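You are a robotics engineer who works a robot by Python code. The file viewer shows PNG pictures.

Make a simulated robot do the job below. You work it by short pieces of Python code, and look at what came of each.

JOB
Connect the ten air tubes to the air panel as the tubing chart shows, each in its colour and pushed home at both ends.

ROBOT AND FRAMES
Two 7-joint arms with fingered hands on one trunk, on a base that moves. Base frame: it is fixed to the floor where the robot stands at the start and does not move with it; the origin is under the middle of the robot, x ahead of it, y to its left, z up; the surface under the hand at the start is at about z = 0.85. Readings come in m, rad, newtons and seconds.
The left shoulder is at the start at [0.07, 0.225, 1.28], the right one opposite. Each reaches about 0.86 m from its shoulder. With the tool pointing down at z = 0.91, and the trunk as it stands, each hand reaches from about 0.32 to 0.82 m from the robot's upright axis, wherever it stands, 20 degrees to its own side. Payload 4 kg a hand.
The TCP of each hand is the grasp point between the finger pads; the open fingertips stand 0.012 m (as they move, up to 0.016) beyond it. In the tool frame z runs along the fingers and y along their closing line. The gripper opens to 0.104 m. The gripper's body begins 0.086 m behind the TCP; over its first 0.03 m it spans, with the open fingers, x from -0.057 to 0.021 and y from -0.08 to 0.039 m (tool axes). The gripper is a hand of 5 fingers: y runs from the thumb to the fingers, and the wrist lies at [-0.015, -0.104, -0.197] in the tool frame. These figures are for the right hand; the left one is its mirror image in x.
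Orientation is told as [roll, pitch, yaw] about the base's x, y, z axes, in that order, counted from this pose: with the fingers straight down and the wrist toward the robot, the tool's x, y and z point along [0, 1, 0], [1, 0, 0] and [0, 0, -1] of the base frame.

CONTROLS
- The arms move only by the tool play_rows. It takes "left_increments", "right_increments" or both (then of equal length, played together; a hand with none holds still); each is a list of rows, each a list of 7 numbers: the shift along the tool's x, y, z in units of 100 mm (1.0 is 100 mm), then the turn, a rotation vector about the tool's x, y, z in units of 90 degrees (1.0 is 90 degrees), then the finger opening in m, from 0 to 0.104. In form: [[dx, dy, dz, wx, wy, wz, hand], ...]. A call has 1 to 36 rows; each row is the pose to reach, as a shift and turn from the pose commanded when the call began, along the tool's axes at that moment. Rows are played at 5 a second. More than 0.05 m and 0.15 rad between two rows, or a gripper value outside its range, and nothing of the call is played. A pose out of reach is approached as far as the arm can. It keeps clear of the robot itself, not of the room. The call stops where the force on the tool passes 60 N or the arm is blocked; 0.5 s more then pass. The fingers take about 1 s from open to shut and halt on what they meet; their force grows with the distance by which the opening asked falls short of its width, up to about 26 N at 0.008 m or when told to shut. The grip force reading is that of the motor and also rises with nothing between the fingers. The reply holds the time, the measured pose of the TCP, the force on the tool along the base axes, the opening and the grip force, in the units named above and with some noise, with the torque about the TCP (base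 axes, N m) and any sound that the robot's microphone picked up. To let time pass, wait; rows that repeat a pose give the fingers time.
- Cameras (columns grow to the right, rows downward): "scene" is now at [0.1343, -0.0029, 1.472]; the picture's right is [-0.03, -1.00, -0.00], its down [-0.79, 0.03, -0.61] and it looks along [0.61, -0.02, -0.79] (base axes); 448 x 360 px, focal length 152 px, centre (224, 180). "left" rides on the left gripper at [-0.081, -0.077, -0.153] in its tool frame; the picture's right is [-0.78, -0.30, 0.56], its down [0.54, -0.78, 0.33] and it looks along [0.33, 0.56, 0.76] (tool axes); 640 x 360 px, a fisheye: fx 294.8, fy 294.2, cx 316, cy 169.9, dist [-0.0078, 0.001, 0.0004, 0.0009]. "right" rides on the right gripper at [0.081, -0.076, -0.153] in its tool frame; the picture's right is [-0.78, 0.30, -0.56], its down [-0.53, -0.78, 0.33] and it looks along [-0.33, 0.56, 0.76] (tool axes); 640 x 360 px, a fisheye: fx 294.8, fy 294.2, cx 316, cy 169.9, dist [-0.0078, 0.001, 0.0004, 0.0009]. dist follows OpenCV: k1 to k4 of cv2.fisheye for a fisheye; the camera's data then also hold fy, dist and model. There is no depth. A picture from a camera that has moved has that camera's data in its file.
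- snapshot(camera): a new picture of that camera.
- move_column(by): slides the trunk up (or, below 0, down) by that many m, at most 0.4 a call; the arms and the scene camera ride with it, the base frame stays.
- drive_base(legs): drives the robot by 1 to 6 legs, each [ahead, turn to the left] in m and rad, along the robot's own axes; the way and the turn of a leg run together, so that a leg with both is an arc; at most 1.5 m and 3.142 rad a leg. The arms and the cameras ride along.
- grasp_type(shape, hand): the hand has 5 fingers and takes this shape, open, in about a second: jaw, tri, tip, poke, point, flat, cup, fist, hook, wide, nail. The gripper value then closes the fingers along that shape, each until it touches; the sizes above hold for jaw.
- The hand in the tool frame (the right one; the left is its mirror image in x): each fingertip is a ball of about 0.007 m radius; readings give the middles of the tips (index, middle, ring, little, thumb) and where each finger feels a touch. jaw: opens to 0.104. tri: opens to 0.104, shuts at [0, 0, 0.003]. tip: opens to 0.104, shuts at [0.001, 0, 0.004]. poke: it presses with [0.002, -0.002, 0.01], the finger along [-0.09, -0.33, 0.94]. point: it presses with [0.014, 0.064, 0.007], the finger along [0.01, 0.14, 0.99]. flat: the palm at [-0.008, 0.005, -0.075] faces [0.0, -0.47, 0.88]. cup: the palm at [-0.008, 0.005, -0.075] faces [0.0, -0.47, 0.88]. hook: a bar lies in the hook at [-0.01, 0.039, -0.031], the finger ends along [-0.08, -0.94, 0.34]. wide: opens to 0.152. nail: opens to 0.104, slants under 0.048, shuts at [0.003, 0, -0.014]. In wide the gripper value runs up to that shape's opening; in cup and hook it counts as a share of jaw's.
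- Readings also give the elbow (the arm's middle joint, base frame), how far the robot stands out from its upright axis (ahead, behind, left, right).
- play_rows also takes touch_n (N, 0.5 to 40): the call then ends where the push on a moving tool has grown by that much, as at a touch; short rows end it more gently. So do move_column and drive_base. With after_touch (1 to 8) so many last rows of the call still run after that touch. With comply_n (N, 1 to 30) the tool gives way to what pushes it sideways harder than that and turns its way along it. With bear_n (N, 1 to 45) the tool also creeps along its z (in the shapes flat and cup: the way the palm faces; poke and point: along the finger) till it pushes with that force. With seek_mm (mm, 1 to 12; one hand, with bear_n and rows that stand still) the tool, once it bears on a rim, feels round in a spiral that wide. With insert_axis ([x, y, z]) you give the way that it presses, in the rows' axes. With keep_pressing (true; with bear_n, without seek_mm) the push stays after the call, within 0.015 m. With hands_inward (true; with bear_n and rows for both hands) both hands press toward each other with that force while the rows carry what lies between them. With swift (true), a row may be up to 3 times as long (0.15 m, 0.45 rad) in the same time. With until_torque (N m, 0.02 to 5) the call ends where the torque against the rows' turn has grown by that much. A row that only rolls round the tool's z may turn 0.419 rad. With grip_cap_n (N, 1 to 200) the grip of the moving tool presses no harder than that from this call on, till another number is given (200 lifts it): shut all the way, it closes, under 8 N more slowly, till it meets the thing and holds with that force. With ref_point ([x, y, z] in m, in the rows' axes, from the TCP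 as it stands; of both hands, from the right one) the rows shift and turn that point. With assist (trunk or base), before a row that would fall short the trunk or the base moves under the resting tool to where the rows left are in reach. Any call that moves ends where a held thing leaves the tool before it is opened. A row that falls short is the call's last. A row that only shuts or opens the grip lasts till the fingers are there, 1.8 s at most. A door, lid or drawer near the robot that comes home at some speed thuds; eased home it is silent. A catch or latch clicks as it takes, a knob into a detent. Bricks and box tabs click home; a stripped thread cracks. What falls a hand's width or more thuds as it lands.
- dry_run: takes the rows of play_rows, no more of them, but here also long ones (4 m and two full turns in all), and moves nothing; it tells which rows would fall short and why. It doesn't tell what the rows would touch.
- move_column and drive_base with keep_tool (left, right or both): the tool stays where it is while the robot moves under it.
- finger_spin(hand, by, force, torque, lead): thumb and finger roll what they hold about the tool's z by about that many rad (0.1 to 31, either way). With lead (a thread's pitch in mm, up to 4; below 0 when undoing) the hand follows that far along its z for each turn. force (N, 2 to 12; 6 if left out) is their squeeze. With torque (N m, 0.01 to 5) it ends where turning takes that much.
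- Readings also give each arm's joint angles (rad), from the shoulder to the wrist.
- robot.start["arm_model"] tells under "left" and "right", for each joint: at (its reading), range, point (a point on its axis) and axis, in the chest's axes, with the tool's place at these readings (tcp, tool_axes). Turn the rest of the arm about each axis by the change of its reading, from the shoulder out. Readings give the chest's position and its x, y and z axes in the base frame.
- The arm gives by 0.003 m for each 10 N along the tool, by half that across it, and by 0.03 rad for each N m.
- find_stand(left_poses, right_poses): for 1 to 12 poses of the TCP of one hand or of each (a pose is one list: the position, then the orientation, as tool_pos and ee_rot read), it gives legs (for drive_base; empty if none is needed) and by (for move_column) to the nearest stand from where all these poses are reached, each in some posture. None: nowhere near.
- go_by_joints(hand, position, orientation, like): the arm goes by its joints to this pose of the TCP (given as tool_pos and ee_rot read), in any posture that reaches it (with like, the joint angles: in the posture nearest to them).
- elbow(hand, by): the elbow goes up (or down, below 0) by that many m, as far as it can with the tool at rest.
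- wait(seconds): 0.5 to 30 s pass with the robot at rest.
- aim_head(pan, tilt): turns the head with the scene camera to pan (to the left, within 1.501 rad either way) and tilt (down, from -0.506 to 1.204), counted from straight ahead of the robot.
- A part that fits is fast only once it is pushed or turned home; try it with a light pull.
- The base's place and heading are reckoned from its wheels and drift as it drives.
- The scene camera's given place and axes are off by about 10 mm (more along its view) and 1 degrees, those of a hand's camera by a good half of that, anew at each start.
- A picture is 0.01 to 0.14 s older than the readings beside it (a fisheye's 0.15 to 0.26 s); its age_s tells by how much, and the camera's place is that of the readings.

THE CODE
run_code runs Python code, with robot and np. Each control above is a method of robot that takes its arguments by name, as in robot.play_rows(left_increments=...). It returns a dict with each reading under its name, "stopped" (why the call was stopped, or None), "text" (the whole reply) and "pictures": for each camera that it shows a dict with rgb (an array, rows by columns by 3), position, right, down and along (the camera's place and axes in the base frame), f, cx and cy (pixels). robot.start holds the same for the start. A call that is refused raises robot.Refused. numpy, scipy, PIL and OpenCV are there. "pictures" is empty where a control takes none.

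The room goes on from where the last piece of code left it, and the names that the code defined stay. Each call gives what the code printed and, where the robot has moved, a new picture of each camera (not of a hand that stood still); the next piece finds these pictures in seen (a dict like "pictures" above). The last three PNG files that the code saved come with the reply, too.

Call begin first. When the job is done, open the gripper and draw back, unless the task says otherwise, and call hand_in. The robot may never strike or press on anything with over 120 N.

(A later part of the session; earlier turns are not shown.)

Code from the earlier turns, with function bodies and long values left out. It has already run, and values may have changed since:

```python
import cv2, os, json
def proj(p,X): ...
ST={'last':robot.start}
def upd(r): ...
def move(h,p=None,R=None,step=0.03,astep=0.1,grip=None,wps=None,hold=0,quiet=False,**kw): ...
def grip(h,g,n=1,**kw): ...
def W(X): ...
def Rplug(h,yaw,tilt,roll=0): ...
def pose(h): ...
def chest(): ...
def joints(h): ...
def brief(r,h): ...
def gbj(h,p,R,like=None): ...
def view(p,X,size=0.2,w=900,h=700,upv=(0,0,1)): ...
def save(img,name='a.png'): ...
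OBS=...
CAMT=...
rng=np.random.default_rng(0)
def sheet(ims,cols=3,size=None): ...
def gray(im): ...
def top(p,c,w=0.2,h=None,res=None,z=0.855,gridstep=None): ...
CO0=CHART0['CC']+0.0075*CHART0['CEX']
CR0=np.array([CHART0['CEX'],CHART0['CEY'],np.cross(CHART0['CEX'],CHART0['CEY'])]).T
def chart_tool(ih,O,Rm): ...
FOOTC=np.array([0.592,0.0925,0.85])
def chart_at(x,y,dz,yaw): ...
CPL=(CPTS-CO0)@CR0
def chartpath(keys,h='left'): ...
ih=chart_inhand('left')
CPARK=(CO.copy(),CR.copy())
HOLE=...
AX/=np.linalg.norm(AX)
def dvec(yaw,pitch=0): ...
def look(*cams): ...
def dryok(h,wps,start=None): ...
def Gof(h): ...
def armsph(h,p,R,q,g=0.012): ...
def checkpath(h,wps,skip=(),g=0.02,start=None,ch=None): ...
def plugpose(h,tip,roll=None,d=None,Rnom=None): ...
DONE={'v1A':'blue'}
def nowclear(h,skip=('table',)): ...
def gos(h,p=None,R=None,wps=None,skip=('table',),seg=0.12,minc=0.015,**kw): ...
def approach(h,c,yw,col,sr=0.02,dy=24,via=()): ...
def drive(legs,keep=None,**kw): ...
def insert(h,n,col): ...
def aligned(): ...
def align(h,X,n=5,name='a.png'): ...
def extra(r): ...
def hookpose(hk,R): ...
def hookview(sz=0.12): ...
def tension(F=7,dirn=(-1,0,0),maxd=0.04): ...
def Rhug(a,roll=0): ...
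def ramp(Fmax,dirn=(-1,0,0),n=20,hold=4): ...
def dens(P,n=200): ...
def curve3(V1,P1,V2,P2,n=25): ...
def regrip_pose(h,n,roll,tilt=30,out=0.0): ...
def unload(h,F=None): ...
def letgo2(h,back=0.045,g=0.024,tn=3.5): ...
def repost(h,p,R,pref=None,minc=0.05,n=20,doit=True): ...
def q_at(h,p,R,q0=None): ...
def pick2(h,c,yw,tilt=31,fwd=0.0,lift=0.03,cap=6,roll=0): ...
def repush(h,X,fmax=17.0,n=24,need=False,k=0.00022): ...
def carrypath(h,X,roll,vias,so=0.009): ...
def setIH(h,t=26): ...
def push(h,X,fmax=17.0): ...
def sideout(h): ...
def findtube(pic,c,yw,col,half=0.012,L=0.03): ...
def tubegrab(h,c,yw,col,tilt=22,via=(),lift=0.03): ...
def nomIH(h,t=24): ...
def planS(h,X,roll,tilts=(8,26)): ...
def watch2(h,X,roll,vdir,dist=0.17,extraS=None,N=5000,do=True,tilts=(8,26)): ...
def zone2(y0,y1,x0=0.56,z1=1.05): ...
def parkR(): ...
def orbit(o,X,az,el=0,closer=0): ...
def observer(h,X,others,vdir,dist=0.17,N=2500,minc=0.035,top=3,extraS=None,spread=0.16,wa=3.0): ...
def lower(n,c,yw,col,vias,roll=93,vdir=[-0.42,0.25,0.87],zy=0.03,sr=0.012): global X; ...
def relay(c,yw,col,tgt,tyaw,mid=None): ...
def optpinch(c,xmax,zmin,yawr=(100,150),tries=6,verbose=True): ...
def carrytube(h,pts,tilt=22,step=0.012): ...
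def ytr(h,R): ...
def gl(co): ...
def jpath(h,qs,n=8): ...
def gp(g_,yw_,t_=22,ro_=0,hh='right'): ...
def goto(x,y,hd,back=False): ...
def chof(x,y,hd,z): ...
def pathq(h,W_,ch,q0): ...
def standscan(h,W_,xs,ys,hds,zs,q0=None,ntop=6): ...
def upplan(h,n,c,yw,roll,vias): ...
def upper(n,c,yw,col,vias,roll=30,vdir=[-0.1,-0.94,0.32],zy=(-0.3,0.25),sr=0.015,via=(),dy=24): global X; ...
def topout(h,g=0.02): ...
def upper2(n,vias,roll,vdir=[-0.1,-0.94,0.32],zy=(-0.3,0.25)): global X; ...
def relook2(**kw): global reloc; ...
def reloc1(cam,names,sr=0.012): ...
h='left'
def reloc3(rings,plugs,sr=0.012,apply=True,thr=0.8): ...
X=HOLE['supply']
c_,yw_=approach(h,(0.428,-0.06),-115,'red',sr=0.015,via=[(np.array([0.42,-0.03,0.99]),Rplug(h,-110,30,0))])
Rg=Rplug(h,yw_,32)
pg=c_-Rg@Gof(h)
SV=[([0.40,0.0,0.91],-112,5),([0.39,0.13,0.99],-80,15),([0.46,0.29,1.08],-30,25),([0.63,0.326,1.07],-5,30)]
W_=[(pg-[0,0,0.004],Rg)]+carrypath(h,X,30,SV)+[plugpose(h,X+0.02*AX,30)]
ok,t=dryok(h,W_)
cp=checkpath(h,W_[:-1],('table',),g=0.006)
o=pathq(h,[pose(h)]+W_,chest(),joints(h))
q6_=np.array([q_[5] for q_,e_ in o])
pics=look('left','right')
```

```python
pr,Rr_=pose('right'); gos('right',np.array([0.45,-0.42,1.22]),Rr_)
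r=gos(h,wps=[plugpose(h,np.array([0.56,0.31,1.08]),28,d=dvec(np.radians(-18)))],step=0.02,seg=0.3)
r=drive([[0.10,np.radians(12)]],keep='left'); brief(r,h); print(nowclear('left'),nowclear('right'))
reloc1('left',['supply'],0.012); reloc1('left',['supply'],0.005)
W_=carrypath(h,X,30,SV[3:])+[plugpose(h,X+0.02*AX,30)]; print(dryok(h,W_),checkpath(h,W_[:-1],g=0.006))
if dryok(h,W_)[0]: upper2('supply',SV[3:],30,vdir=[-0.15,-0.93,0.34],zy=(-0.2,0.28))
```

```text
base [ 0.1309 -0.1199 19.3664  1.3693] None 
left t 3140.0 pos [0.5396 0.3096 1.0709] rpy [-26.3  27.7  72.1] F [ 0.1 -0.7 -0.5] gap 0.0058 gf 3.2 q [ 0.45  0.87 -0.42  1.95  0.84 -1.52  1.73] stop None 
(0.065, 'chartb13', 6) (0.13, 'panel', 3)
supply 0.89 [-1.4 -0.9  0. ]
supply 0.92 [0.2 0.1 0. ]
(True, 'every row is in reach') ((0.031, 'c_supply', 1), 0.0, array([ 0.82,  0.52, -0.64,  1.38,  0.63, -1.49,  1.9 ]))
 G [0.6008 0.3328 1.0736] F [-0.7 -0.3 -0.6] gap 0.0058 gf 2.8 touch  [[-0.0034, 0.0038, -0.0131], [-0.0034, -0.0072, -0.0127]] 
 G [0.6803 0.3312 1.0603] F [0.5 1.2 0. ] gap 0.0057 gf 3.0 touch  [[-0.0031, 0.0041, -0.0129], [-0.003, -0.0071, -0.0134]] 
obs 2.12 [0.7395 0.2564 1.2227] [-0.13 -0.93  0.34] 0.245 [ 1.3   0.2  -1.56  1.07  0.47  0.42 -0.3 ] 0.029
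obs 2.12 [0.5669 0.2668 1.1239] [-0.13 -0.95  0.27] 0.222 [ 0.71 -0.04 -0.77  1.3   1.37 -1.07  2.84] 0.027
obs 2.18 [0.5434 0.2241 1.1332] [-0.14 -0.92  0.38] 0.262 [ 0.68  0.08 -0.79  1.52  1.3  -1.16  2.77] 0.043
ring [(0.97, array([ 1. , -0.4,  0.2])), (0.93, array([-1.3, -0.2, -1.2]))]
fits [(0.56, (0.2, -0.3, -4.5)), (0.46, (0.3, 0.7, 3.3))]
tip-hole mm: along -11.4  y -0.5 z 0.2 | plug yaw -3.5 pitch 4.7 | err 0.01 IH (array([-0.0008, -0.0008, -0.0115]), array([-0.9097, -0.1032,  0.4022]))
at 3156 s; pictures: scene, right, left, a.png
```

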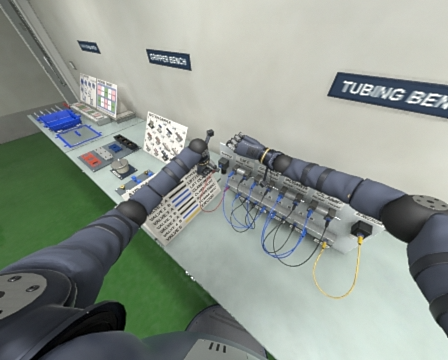

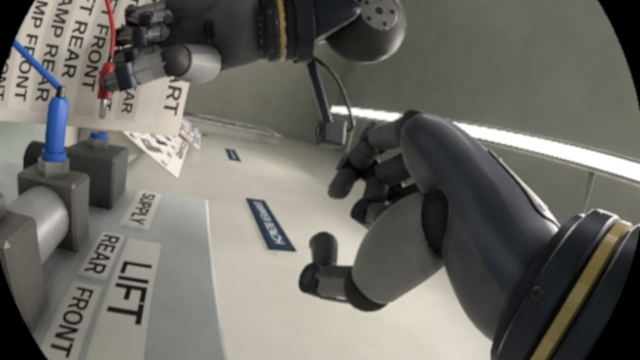

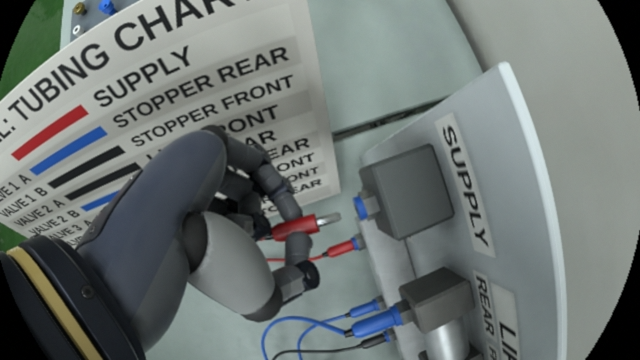

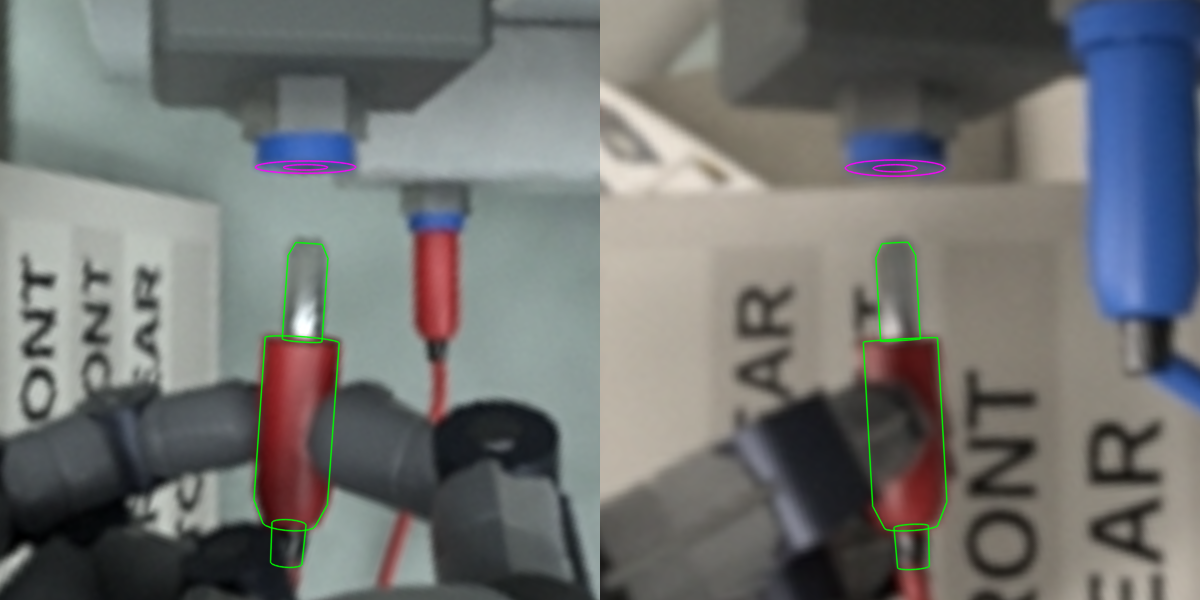

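```python
ok=insert(h,'supply','red'); print(ok)
if ok: print(unload(h))
```

```text
ring [(0.97, array([ 2. ,  0.6, -0. ])), (0.94, array([-1.3, -0.2, -1.4]))]
fits [(0.56, (-0.4, -1.4, 0.6)), (0.5, (0.2, 1.0, -0.9))]
tip-hole mm: along -6.0  y -0.7 z 1.2 | plug yaw -0.0 pitch -0.5 | err 0.16 IH (array([-0.0007, -0.0027, -0.0124]), array([-0.9073, -0.0904,  0.4106]))
ring [(0.97, array([ 1. , -1.2,  0.2])), (0.93, array([-1.3, -0.2, -1.2]))]
fits [(0.57, (0.7, 2.1, 0.6)), (0.52, (0.8, -0.4, -0.3))]
tip-hole mm: along -4.9  y 0.3 z -0.4 | plug yaw 0.4 pitch -0.7 | err 0.16 IH (array([-0.0017, -0.0007, -0.012 ]), array([-0.9084, -0.0816,  0.4101]))
-1.4:-0.2 0.4:-0.2 2.3:0.0 3.8:0.5 4.9:2.5 in  [[-0.0029, 0.0038, -0.0136], [-0.0018, -0.0073, -0.013]]
-0.6:3.2(0.6) 1.4:3.0(0.1) 3.3:2.8(1.0) 4.3:4.3(1.2) 5.3:5.9(1.3) 5.9:7.8(1.1) 5.9:8.7(1.4) 7.3:10.6(1.3) 7.5:11.7(1.1) 11.7:8.9(0.2)[heard: snap] 12.1:10.4(0.9) 12.2:12.1(0.8) 11.9:15.2(0.7) 13.1:16.0(0.7) 13.9:17.1(1.2) F [-17.1  -0.9  -0.5] gf 26.1 None  [[-0.0021, 0.0042, -0.0115], [-0.0031, -0.0065, -0.0104]]
HOME supply
True
[-0.2171  1.0479  2.    ]
at 3184 s; pictures: scene, left, a.png, b.png
```

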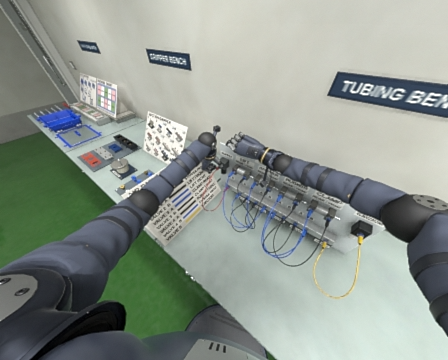

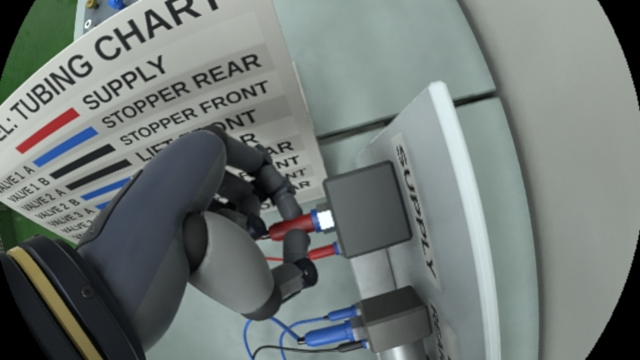

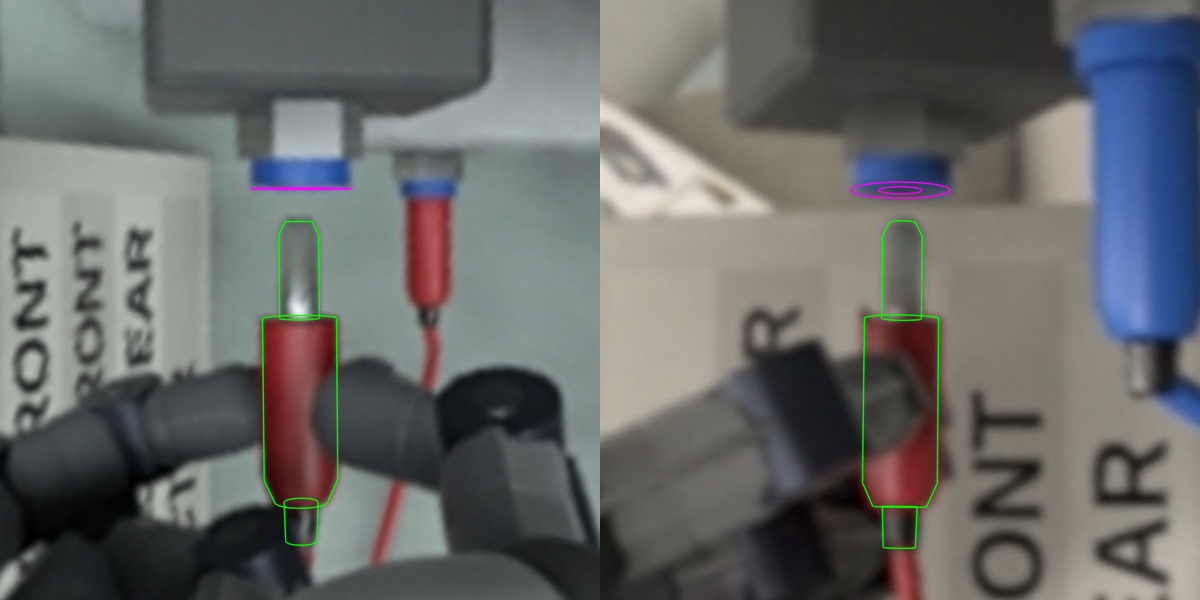

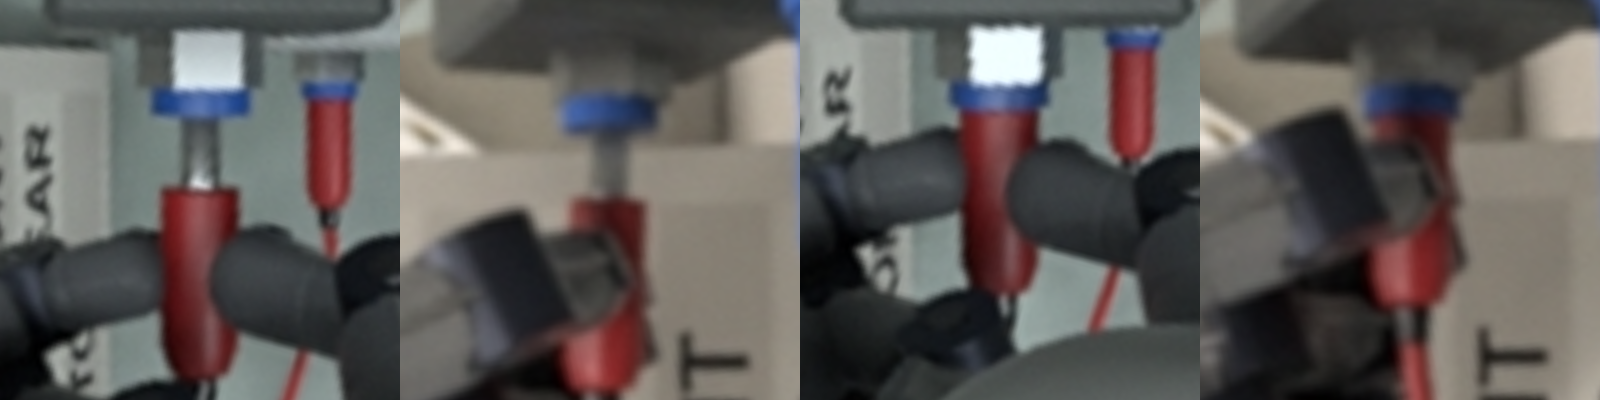

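```python
pr,Rr_=pose('right'); W_=[(pr+[-0.04,-0.10,0.06],Rr_)]; print(dryok('right',W_),checkpath('right',W_))
if dryok('right',W_)[0]:
    r=gos('right',wps=W_,seg=0.3); brief(r,'right')
    r=letgo2(h,0.05,g=0.02)
    if not r['stopped']:
        pl,Rl=pose('left'); W_=[(pl+[-0.06,0.0,0.04],Rplug('left',-20,32,30))]; print(dryok(h,W_),checkpath(h,W_)); r=gos(h,wps=W_,touch_n=4); brief(r,h)
pics=look('left','right'); save(sheet(pics,1),'b.png')
```

```text
(True, 'every row is in reach') ((0.03, 'other', 0), 0.0, array([ 1.39,  0.58, -1.57,  1.63,  0.73,  0.24, -0.49]))
right t 3185.3 pos [0.7002 0.1535 1.2831] rpy [-80.9 -21.3 141.1] F [-0.2  0.4  0.3] gap 0.0248 gf 0.0 q [ 1.45  0.58 -1.65  1.62  0.9   0.29 -0.62] stop None 
letgo G [0.6843 0.3493 1.1021] F [ 0.6 -0.3  0. ] gap 0.0201 gf 0.0 touch None 
(True, 'every row is in reach') ((0.047, 'p_supply', 0), 0.0, array([ 0.76,  0.74, -0.48,  1.63,  0.9 , -1.53,  1.61]))
left t 3193.1 pos [0.6274 0.3421 1.1303] rpy [-31.7  29.8  70.3] F [-0.3 -0.5  0.4] gap 0.0201 gf 0.1 q [ 0.73  0.69 -0.41  1.63  0.85 -1.58  1.58] stop None
at 3194 s; pictures: scene, right, left, b.png
```

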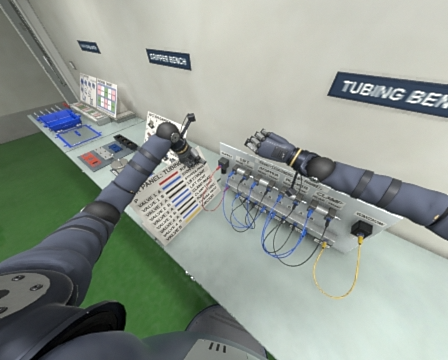

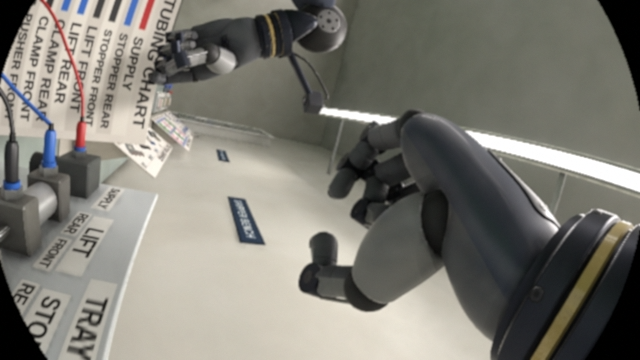

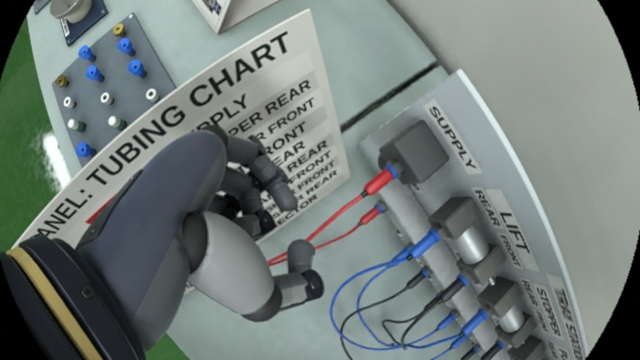

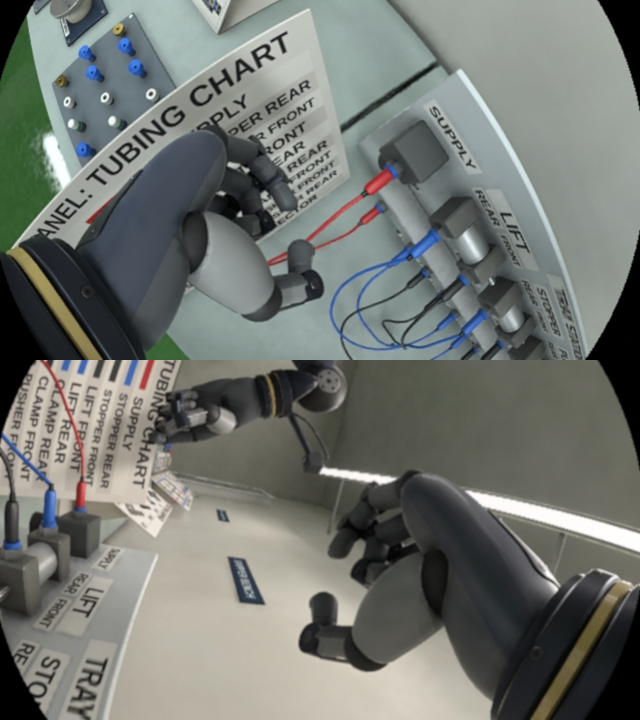

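```python
r=upd(robot.move_column(by=1.44-chest()[0][2])); r=drive([[-0.14,0],[0,np.radians(-15)]]); print(nowclear('left'),nowclear('right')); brief(r,'left'); brief(r,'right')
repost('right',np.array([0.58,-0.28,1.25]),Rplug('right',80,30,10),pref=[1.0,0.8,-0.9,1.9,1.1,-1.2,1.0],doit=False)
print(CPL,CO0,CR0,CPARK)
```

```text
base [ 0.0011 -0.1658  4.4959  1.4403] None 
(0.137, 'v12u', 2) (0.204, 'yl2', 20)
left t 3197.7 pos [0.5979 0.1501 1.1995] rpy [-31.9  30.   55.3] F [-0.2 -0.7 -0.4] gap 0.0201 gf 0.1 q [ 0.74  0.7  -0.42  1.63  0.86 -1.57  1.59] stop None 
right t 3197.7 pos [ 0.6193 -0.05    1.3513] rpy [-81.  -21.6 126.3] F [ 0.8 -0.7 -0.2] gap 0.0248 gf 0.0 q [ 1.45  0.58 -1.65  1.62  0.91  0.29 -0.63] stop None 
[ 0.99  0.85 -0.85  1.92  1.02 -1.32  1.34] ((0.159, 'panel', 2), array([ 0.58, -0.28,  1.25]), array([ 0.6318, -0.05  ,  1.3521]))
[ 0.98  0.84 -0.84  1.92  1.01 -1.33  1.34] ((0.159, 'panel', 2), array([ 0.58, -0.28,  1.25]), array([ 0.6318, -0.05  ,  1.3521]))
[ 0.98  0.84 -0.84  1.92  1.01 -1.33  1.34] ((0.159, 'panel', 2), array([ 0.58, -0.28,  1.25]), array([ 0.6318, -0.05  ,  1.3521]))
[ 0.86  0.75 -0.65  1.92  0.94 -1.44  1.26] ((0.16, 'panel', 2), array([ 0.58, -0.28,  1.25]), array([ 0.6303, -0.05  ,  1.3521]))
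[[ 0.2105  0.1555  0.0011]
 [-0.2105  0.1555 -0.0008]
 [ 0.2098  0.0575  0.1708]
 [-0.2112  0.0575  0.169 ]
 [ 0.2105 -0.1529  0.0032]
 [-0.2105 -0.1528  0.0014]] [0.5716 0.0925 0.9848] [[-0.0039 -0.4999  0.8661]
 [-1.      0.     -0.0045]
 [ 0.0022 -0.8661 -0.4998]] (array([0.5247, 0.4087, 0.9849]), array([[ 0.9999, -0.0066,  0.0135],
       [-0.015 , -0.4989,  0.8665],
       [ 0.001 , -0.8666, -0.4989]]))
at 3198 s; pictures: scene, right, left
```

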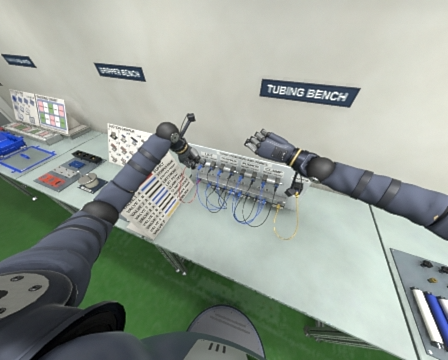

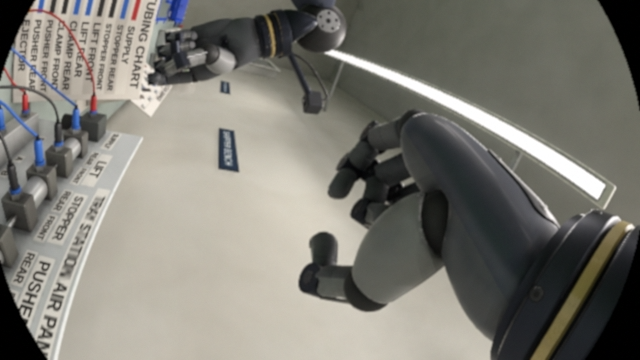

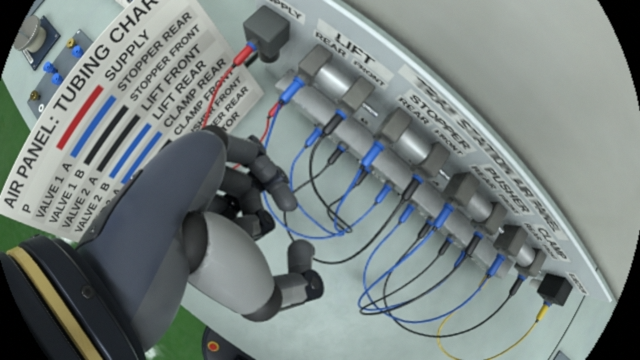

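```python
r=gbj('right',np.array([0.58,-0.40,1.25]),Rplug('right',80,30,10),[0.9,0.95,-0.8,1.92,1.1,-1.25,1.1])
OBS['rl']=([0.52,0.27,0.875],[0.68,0.345,1.05])
INS=[]
for y_ in (0.27,0.17,0.07,-0.03,-0.13):
    W_=[(np.array([0.665,y_,1.12]),Rplug('left',-15,30,30))]; ok,t=dryok('left',W_); cp=checkpath('left',W_); print(y_,ok,cp)
    if ok and cp[0][0]>0.02: gos('left',wps=W_,seg=0.3); INS.append(look('left'))
print([p_['position'].round(3) for p_ in INS])
def inspect_all(pics,names,size=0.07,px=300):
    ims=[]
    for n in names:
        X_=HOLE[n]; best=None
        for p_ in pics:
            uv=proj(p_,X_)
            if not (8<uv[0]<632 and 8<uv[1]<352): continue
            v=p_['position']-X_; D=np.linalg.norm(v); hand=(p_['cam']=='left' and uv[0]<335 and uv[1]>120) or (p_['cam']=='right' and uv[0]>290 and uv[1]>100)
            sc=D+0.5*abs(v[0])/D+(1 if hand else 0)
            if X_[2]<1:
                for m in HOLE:
                    if HOLE[m][2]>1:
                        Y=X_+v*(HOLE[m][2]-X_[2])/v[2]
                        if abs(Y[1]-HOLE[m][1])<0.016: sc+=0.5
            if best is None or sc<best[0]: best=(sc,p_)
        im=view(best[1],X_-0.008*AX,size,px,px,upv=AX)['rgb'].copy(); cv2.putText(im,n+' '+DONE[n],(4,px-8),0,0.6,(255,0,255),2); ims.append(im)
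    return ims
UPS=[n for n in HOLE if HOLE[n][2]>1]; LOWS=[n for n in HOLE if HOLE[n][2]<1]
save(sheet(inspect_all(INS,UPS),5),'a.png'); save(sheet(inspect_all(INS,LOWS),5),'b.png')
```

```text
right t 3200.7 pos [ 0.5799 -0.4003  1.25  ] rpy [30.  10.  -9.9] F [ 0.2 -0.5  0.8] gap 0.0248 gf 0.0 q [ 0.84  1.11 -0.68  1.86  1.25 -1.19  1.05] stop None 
0.27 True ((0.045, 'p_supply', 2), 0.0, array([ 0.84,  0.66, -0.51,  1.1 ,  0.75, -1.29,  1.6 ]))
0.17 True ((0.044, 'p_liftR', 2), 0.0, array([ 0.78,  0.53, -0.51,  1.3 ,  0.59, -1.41,  1.8 ]))
0.07 True ((0.043, 'p_stopR', 2), 0.0, array([ 0.79,  0.38, -0.59,  1.38,  0.47, -1.49,  1.97]))
-0.03 True ((0.043, 'p_stopF', 2), 0.0, array([ 0.82,  0.2 , -0.68,  1.35,  0.35, -1.54,  2.11]))
-0.13 True ((0.043, 'p_pushF', 2), 0.0, array([ 0.86, -0.02, -0.74,  1.22,  0.24, -1.55,  2.21]))
[array([0.673, 0.292, 1.312]), array([0.673, 0.193, 1.31 ]), array([0.674, 0.094, 1.311]), array([ 0.672, -0.006,  1.312]), array([ 0.674, -0.107,  1.312])]
at 3209 s; pictures: scene, right, left, a.png, b.png
```

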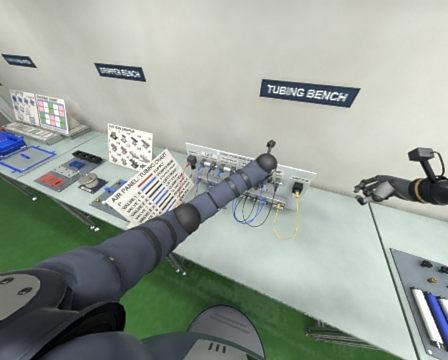

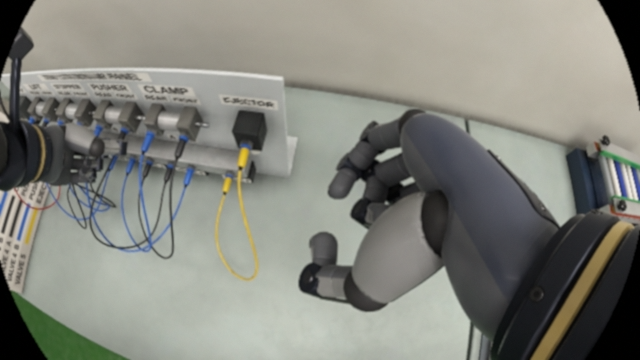

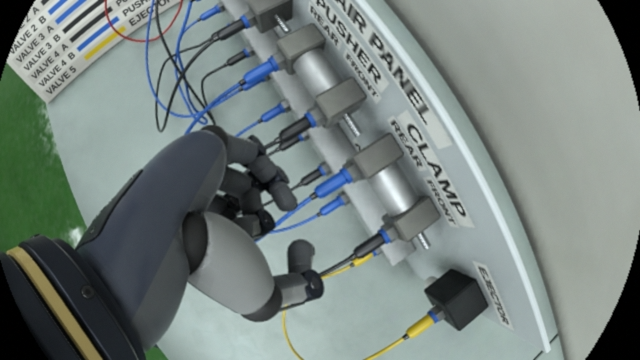

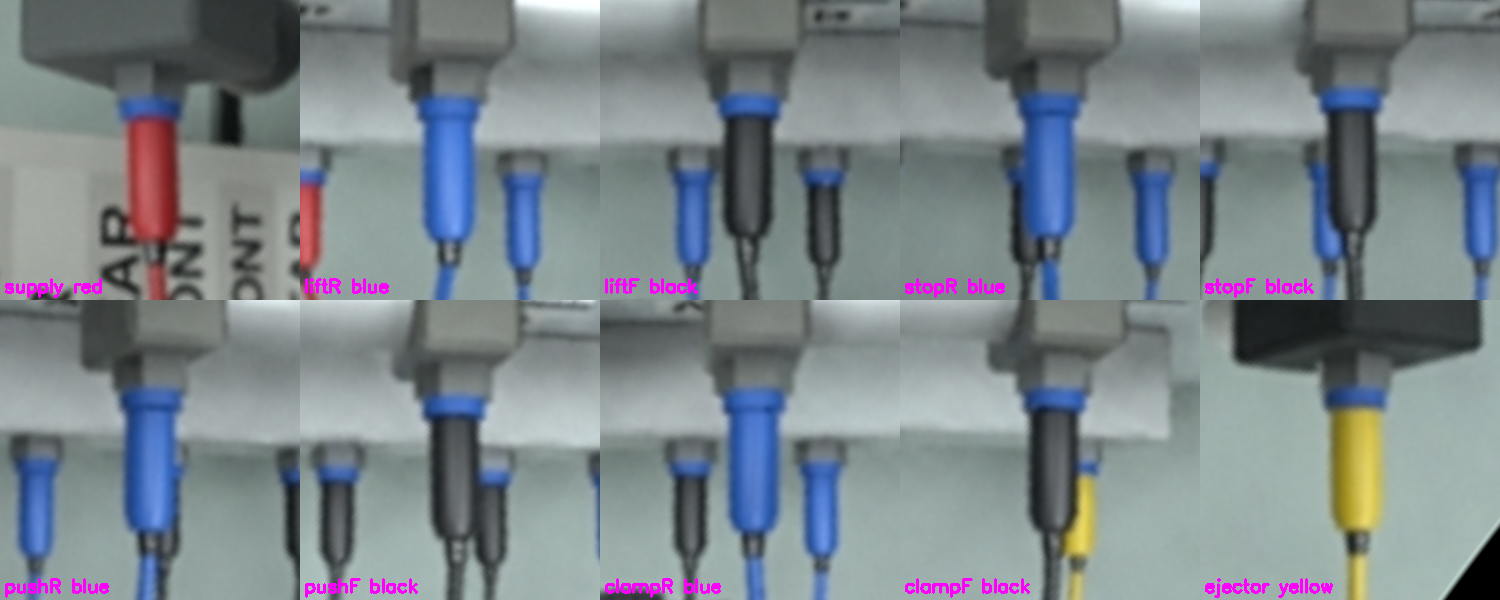

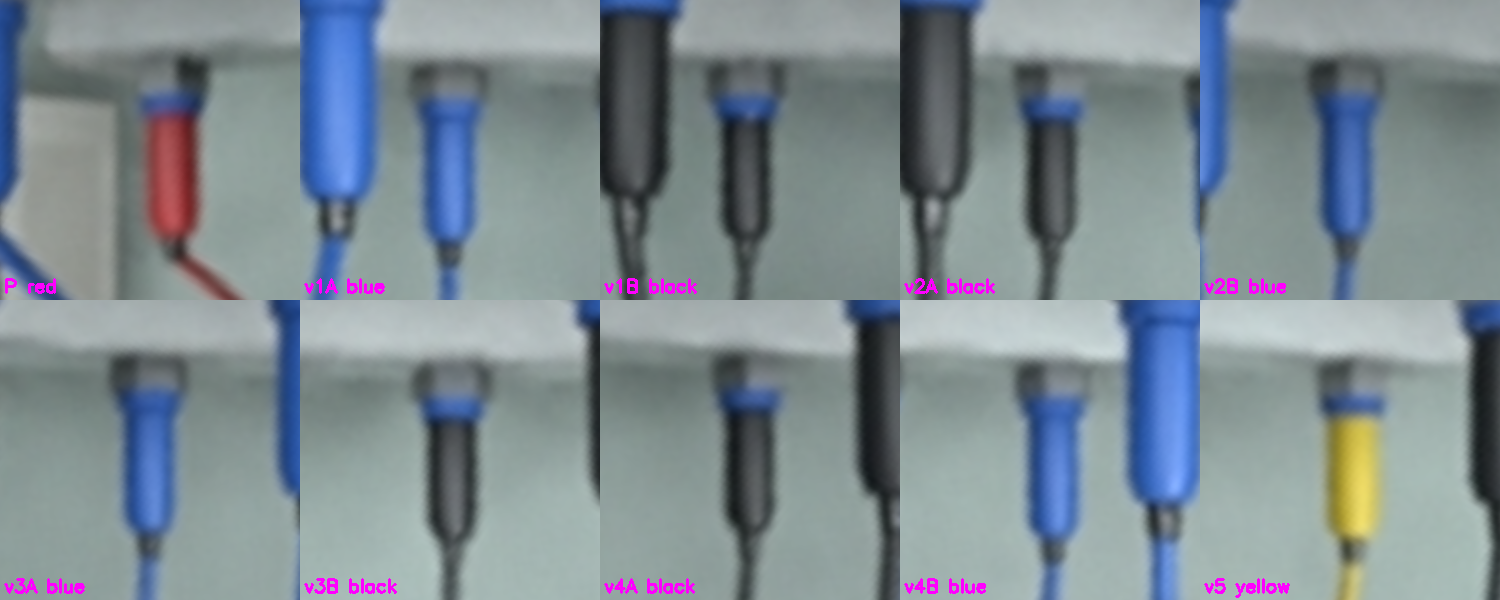

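```python
ims=[]
for n in ['v1B','v2A','v3B']:
    for p_ in INS:
        ims.append(view(p_,HOLE[n]-0.012*AX,0.05,300,300,upv=AX)['rgb'])
save(sheet(ims,5),'a.png')
```

```text
at 3209 s; pictures: a.png
```

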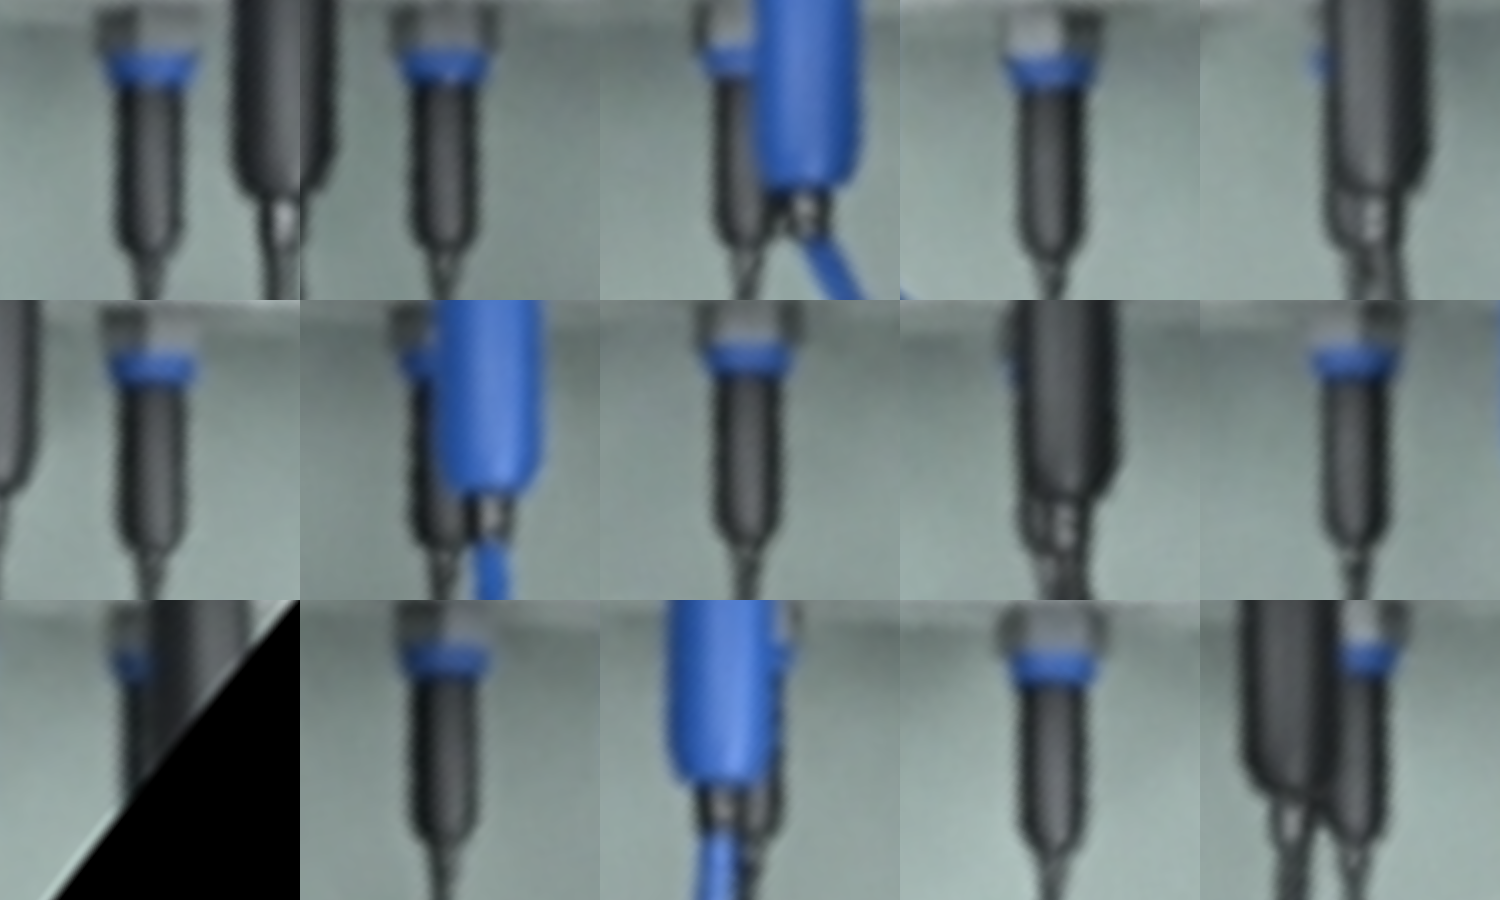

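```python
SRr=[armsph('right',*pose('right'),joints('right'))]
ob=observer('left',HOLE['v1B']-0.01*AX,SRr,[-0.06,0.0,1.0],0.17,N=20000,extraS=zone2(-0.2,0.34,0.52),top=6,minc=0.025,spread=0.05,wa=6.0)
for o in ob: print(o[0].round(3),ytr('left',o[1]),(o[0]+o[1]@CAMT['left'][0]).round(3),o[2].round(2),checkpath('left',[(o[0]+[0,0,0.05],o[1]),o[:2]]))
```

```text
obs 2.7 [0.6433 0.2698 1.0911] [-0.08 -0.13  0.99] 0.27 [ 1.14  0.41 -1.08  0.76  0.4  -1.48  0.76] 0.036
[0.643 0.27  1.091] [-50. -28.   7.] [0.686 0.119 1.198] [ 1.14  0.41 -1.08  0.76  0.4  -1.48  0.76] ((0.036, 'cyl', 3), 0.0, array([ 1.18,  0.42, -1.2 ,  0.76,  0.5 , -1.46,  0.8 ]))
at 3209 s; pictures: none, as the robot has not moved
```

```python
o=ob[0]; gos('left',wps=[(np.array([0.62,0.1,1.17]),Rplug('left',-30,10,20)),(o[0]+[0,0,0.05],o[1]),o[:2]],seg=0.3)
def burst(cam,n=8):
    p0_,Rb=pose(cam); out=[]
    for k in range(n):
        move(cam,p0_+rng.uniform(-0.002,0.002,3)*[1,1,0],Rb,quiet=True); out.append(look(cam))
    return out
BU=burst('left')
def stack(pics,n,size=0.06,px=480):
    ims=[view(p_,HOLE[n]-0.012*AX,size,px,px,upv=AX)['rgb'].astype(np.float32) for p_ in pics]; ref=gray(ims[0].astype(np.uint8)).astype(np.float32); acc=[ims[0]]
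    m=np.zeros((px,px),np.uint8); m[int(px*0.12):int(px*0.9),int(px*0.33):int(px*0.67)]=1
    for im in ims[1:]:
        M=np.eye(2,3,dtype=np.float32)
        try: _,M=cv2.findTransformECC(ref,gray(im.astype(np.uint8)).astype(np.float32),M,cv2.MOTION_TRANSLATION,(3,60,1e-5),m,5)
        except cv2.error: continue
        acc.append(cv2.warpAffine(im,M,(px,px),flags=cv2.INTER_LINEAR+cv2.WARP_INVERSE_MAP,borderMode=cv2.BORDER_REPLICATE))
    return np.clip(np.mean(acc,0),0,255).astype(np.uint8)
STK={n:stack(BU,n) for n in ['v1A','v1B','v2A','v2B','v3A','v3B']}
save(sheet(list(STK.values()),3),'a.png')
```

```text
at 3223 s; pictures: scene, left, a.png
```

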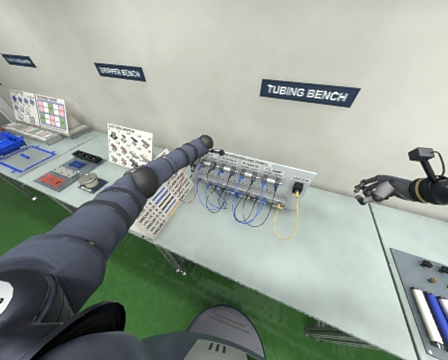

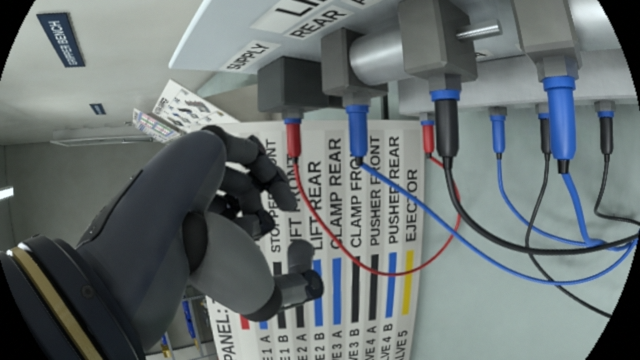

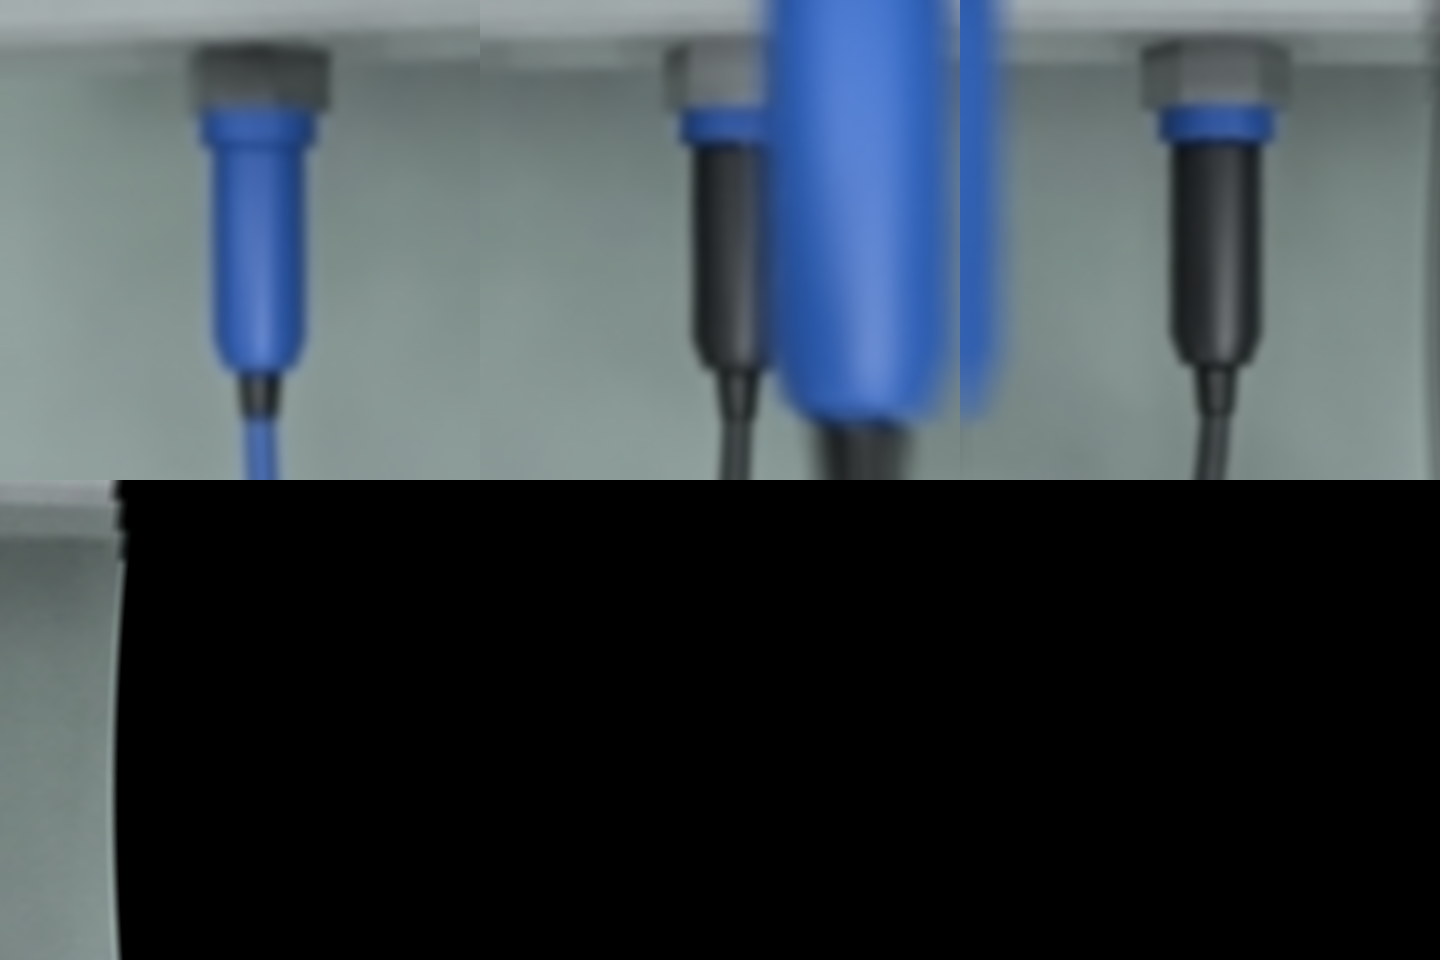

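```python
print(FOOTC, ih)
gos('left',wps=[(o[0]+[-0.03,0,0.08],o[1]),(np.array([0.50,0.16,1.17]),Rplug('left',-90,15,0))],seg=0.3); brief(ST['last'],'left')
reloc3([],[('right','v5'),('right','ejector')],0.012)
pics=look('left','right'); save(top(pics[0],[0.58,0.1],0.6,0.35,0.0005,z=0.90,gridstep=0.025),'c.png'); print(pics[0]['position'])
```

```text
[0.592  0.0925 0.85  ] (array([0.0079, 0.0189, 0.1063]), array([[-0.9959, -0.0103,  0.0899],
       [ 0.0865,  0.1838,  0.9792],
       [-0.0266,  0.9829, -0.1821]]))
left t 3227.3 pos [0.4987 0.1605 1.1711] rpy [-14.8  -0.2   0.1] F [-0.4 -0.4  0.2] gap 0.0201 gf 0.1 q [ 0.65  1.19 -0.73  1.97  1.1  -0.97  0.7 ] stop None 
plug yellow [ 0.7014 -0.2283  0.9307] -0.9 ncc 0.967
v5 [-0.7  0.2  0. ]
plug yellow [ 0.7015 -0.2843  1.0604] 3.0 ncc 0.973
ejector [-0.2 -1.3  0. ]
rot 0.0 shift [0.5 0.5]
[0.426  0.1128 1.3419]
at 3228 s; pictures: scene, left, c.png
```

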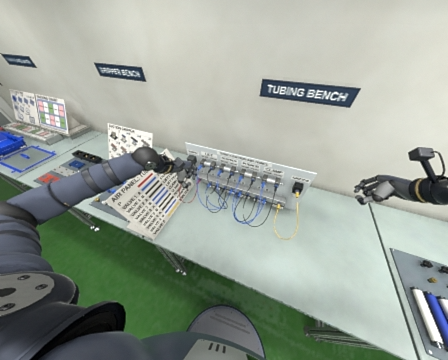

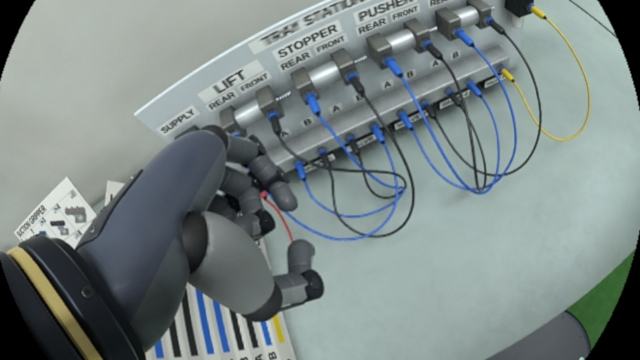

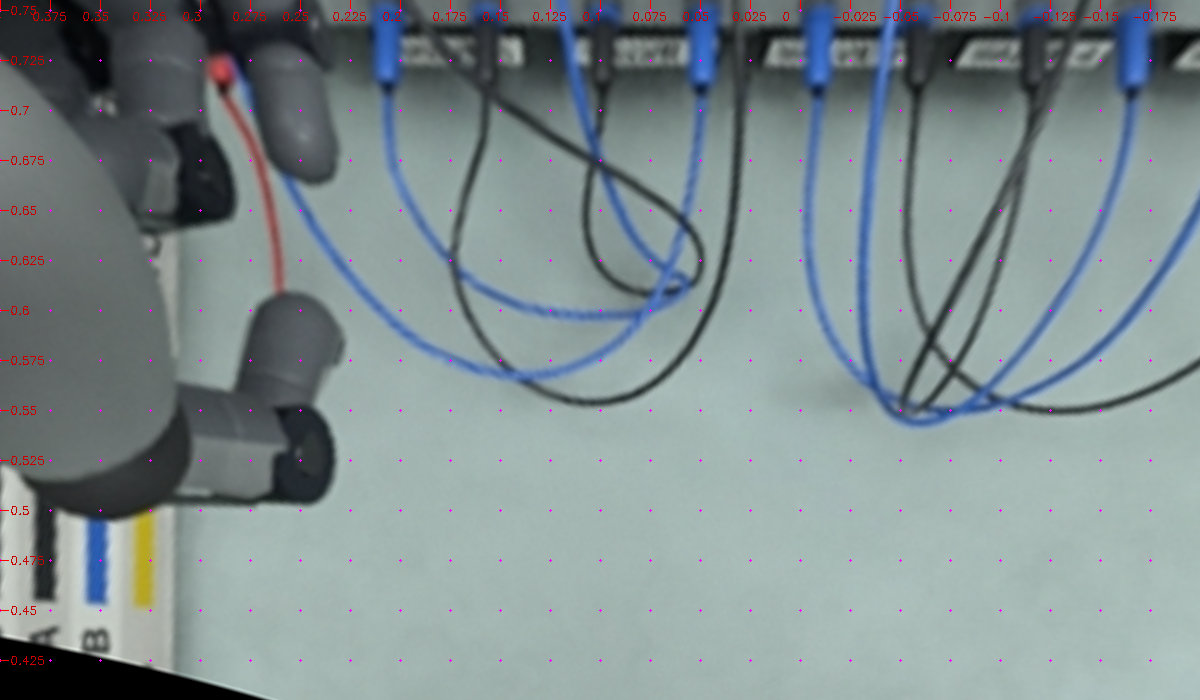

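```python
h='left'
IHN=(np.array([0.0,-0.002,0.113]),np.array([[-1,0,0],[0,0,1],[0,1,0]],float))
print(chart_tool(IHN,*CPARK)[0],ytr('left',chart_tool(IHN,*CPARK)[1]),ytr('left',chart_tool(IHN,CO0,CR0)[1]))
KEYS=[(0.525,0.43,0,89.4),(0.515,0.45,0.05,89.4),(0.42,0.46,0.09,89.4),(0.32,0.45,0.09,60),(0.31,0.42,0.09,20),(0.34,0.35,0.09,0),(0.39,0.12,0.06,0),(0.42,0.118,0.02,0),(0.567,0.118,0.008,0)]
ih=IHN
for k_ in ['v4l','v3l','v12l','rl']: print(k_,OBS[k_])
W_=chartpath(KEYS); W_=[chart_tool(ih,*chart_at(*KEYS[0]))]+W_
res=standscan(h,W_,[-0.15,-0.08,-0.01],[0.0,0.12,0.24],[-10,10,30],[1.38,1.44],q0=np.array([0.5,0.5,-0.3,1.5,0.5,-1.4,1.7]))
```

```text
[0.5254 0.4668 1.0819] [-1.  0. 30.] [-90.   0.  30.]
v4l ([0.535, -0.15, 0.875], [0.68, 0.01, 0.97])
v3l ([0.52, -0.19, 0.875], [0.68, -0.04, 0.97])
v12l ([0.55, 0.02, 0.875], [0.68, 0.2, 0.98])
rl ([0.52, 0.27, 0.875], [0.68, 0.345, 1.05])
[ 0.515  0.45   0.05  89.4  ] chart clear -0.003 to robot axis 0.589
[ 0.42  0.46  0.09 89.4 ] chart clear 0.006 to robot axis 0.568
[ 0.32  0.45  0.09 60.  ] chart clear -0.032 to robot axis 0.568
[ 0.31  0.42  0.09 20.  ] chart clear -0.004 to robot axis 0.457
[0.34 0.35 0.09 0.  ] chart clear 0.048 to robot axis 0.389
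[0.39 0.12 0.06 0.  ] chart clear 0.032 to robot axis 0.301
[0.42  0.118 0.02  0.   ] chart clear 0.005 to robot axis 0.301
[0.567 0.118 0.008 0.   ] chart clear -0.017 to robot axis 0.33
0.2 (-0.08, 0.0, -10, 1.44) [ 0.63  0.97 -0.36  1.09  0.86 -1.63  1.52] [ 1.15  0.38 -1.    0.81  0.96 -1.47  0.49]
0.17 (-0.01, 0.0, 10, 1.44) [ 0.87  0.64 -0.63  1.12  0.75 -1.69  1.53] [ 1.25 -0.01 -1.3   0.7   1.1  -1.39  0.51]
0.11 (-0.08, 0.0, -10, 1.38) [ 0.72  1.05 -0.42  1.17  0.94 -1.73  1.56] [ 1.25  0.43 -1.06  0.9   1.05 -1.56  0.54]
0.11 (-0.01, 0.0, -10, 1.38) [ 0.32  1.28 -0.25  1.5   1.16 -1.65  1.72] [ 1.16  0.62 -1.09  1.35  1.11 -1.62  0.78]
0.1 (-0.01, 0.12, -10, 1.44) [ 0.35  1.03 -0.33  1.68  0.96 -1.73  1.98] [ 1.14  0.31 -1.18  1.11  1.   -1.52  0.88]
0.09 (-0.08, 0.12, -10, 1.38) [ 0.74  0.95 -0.52  1.43  0.96 -1.83  1.88] [ 1.36  0.14 -1.22  0.63  1.12 -1.48  0.62]
at 3228 s; pictures: none, as the robot has not moved
```

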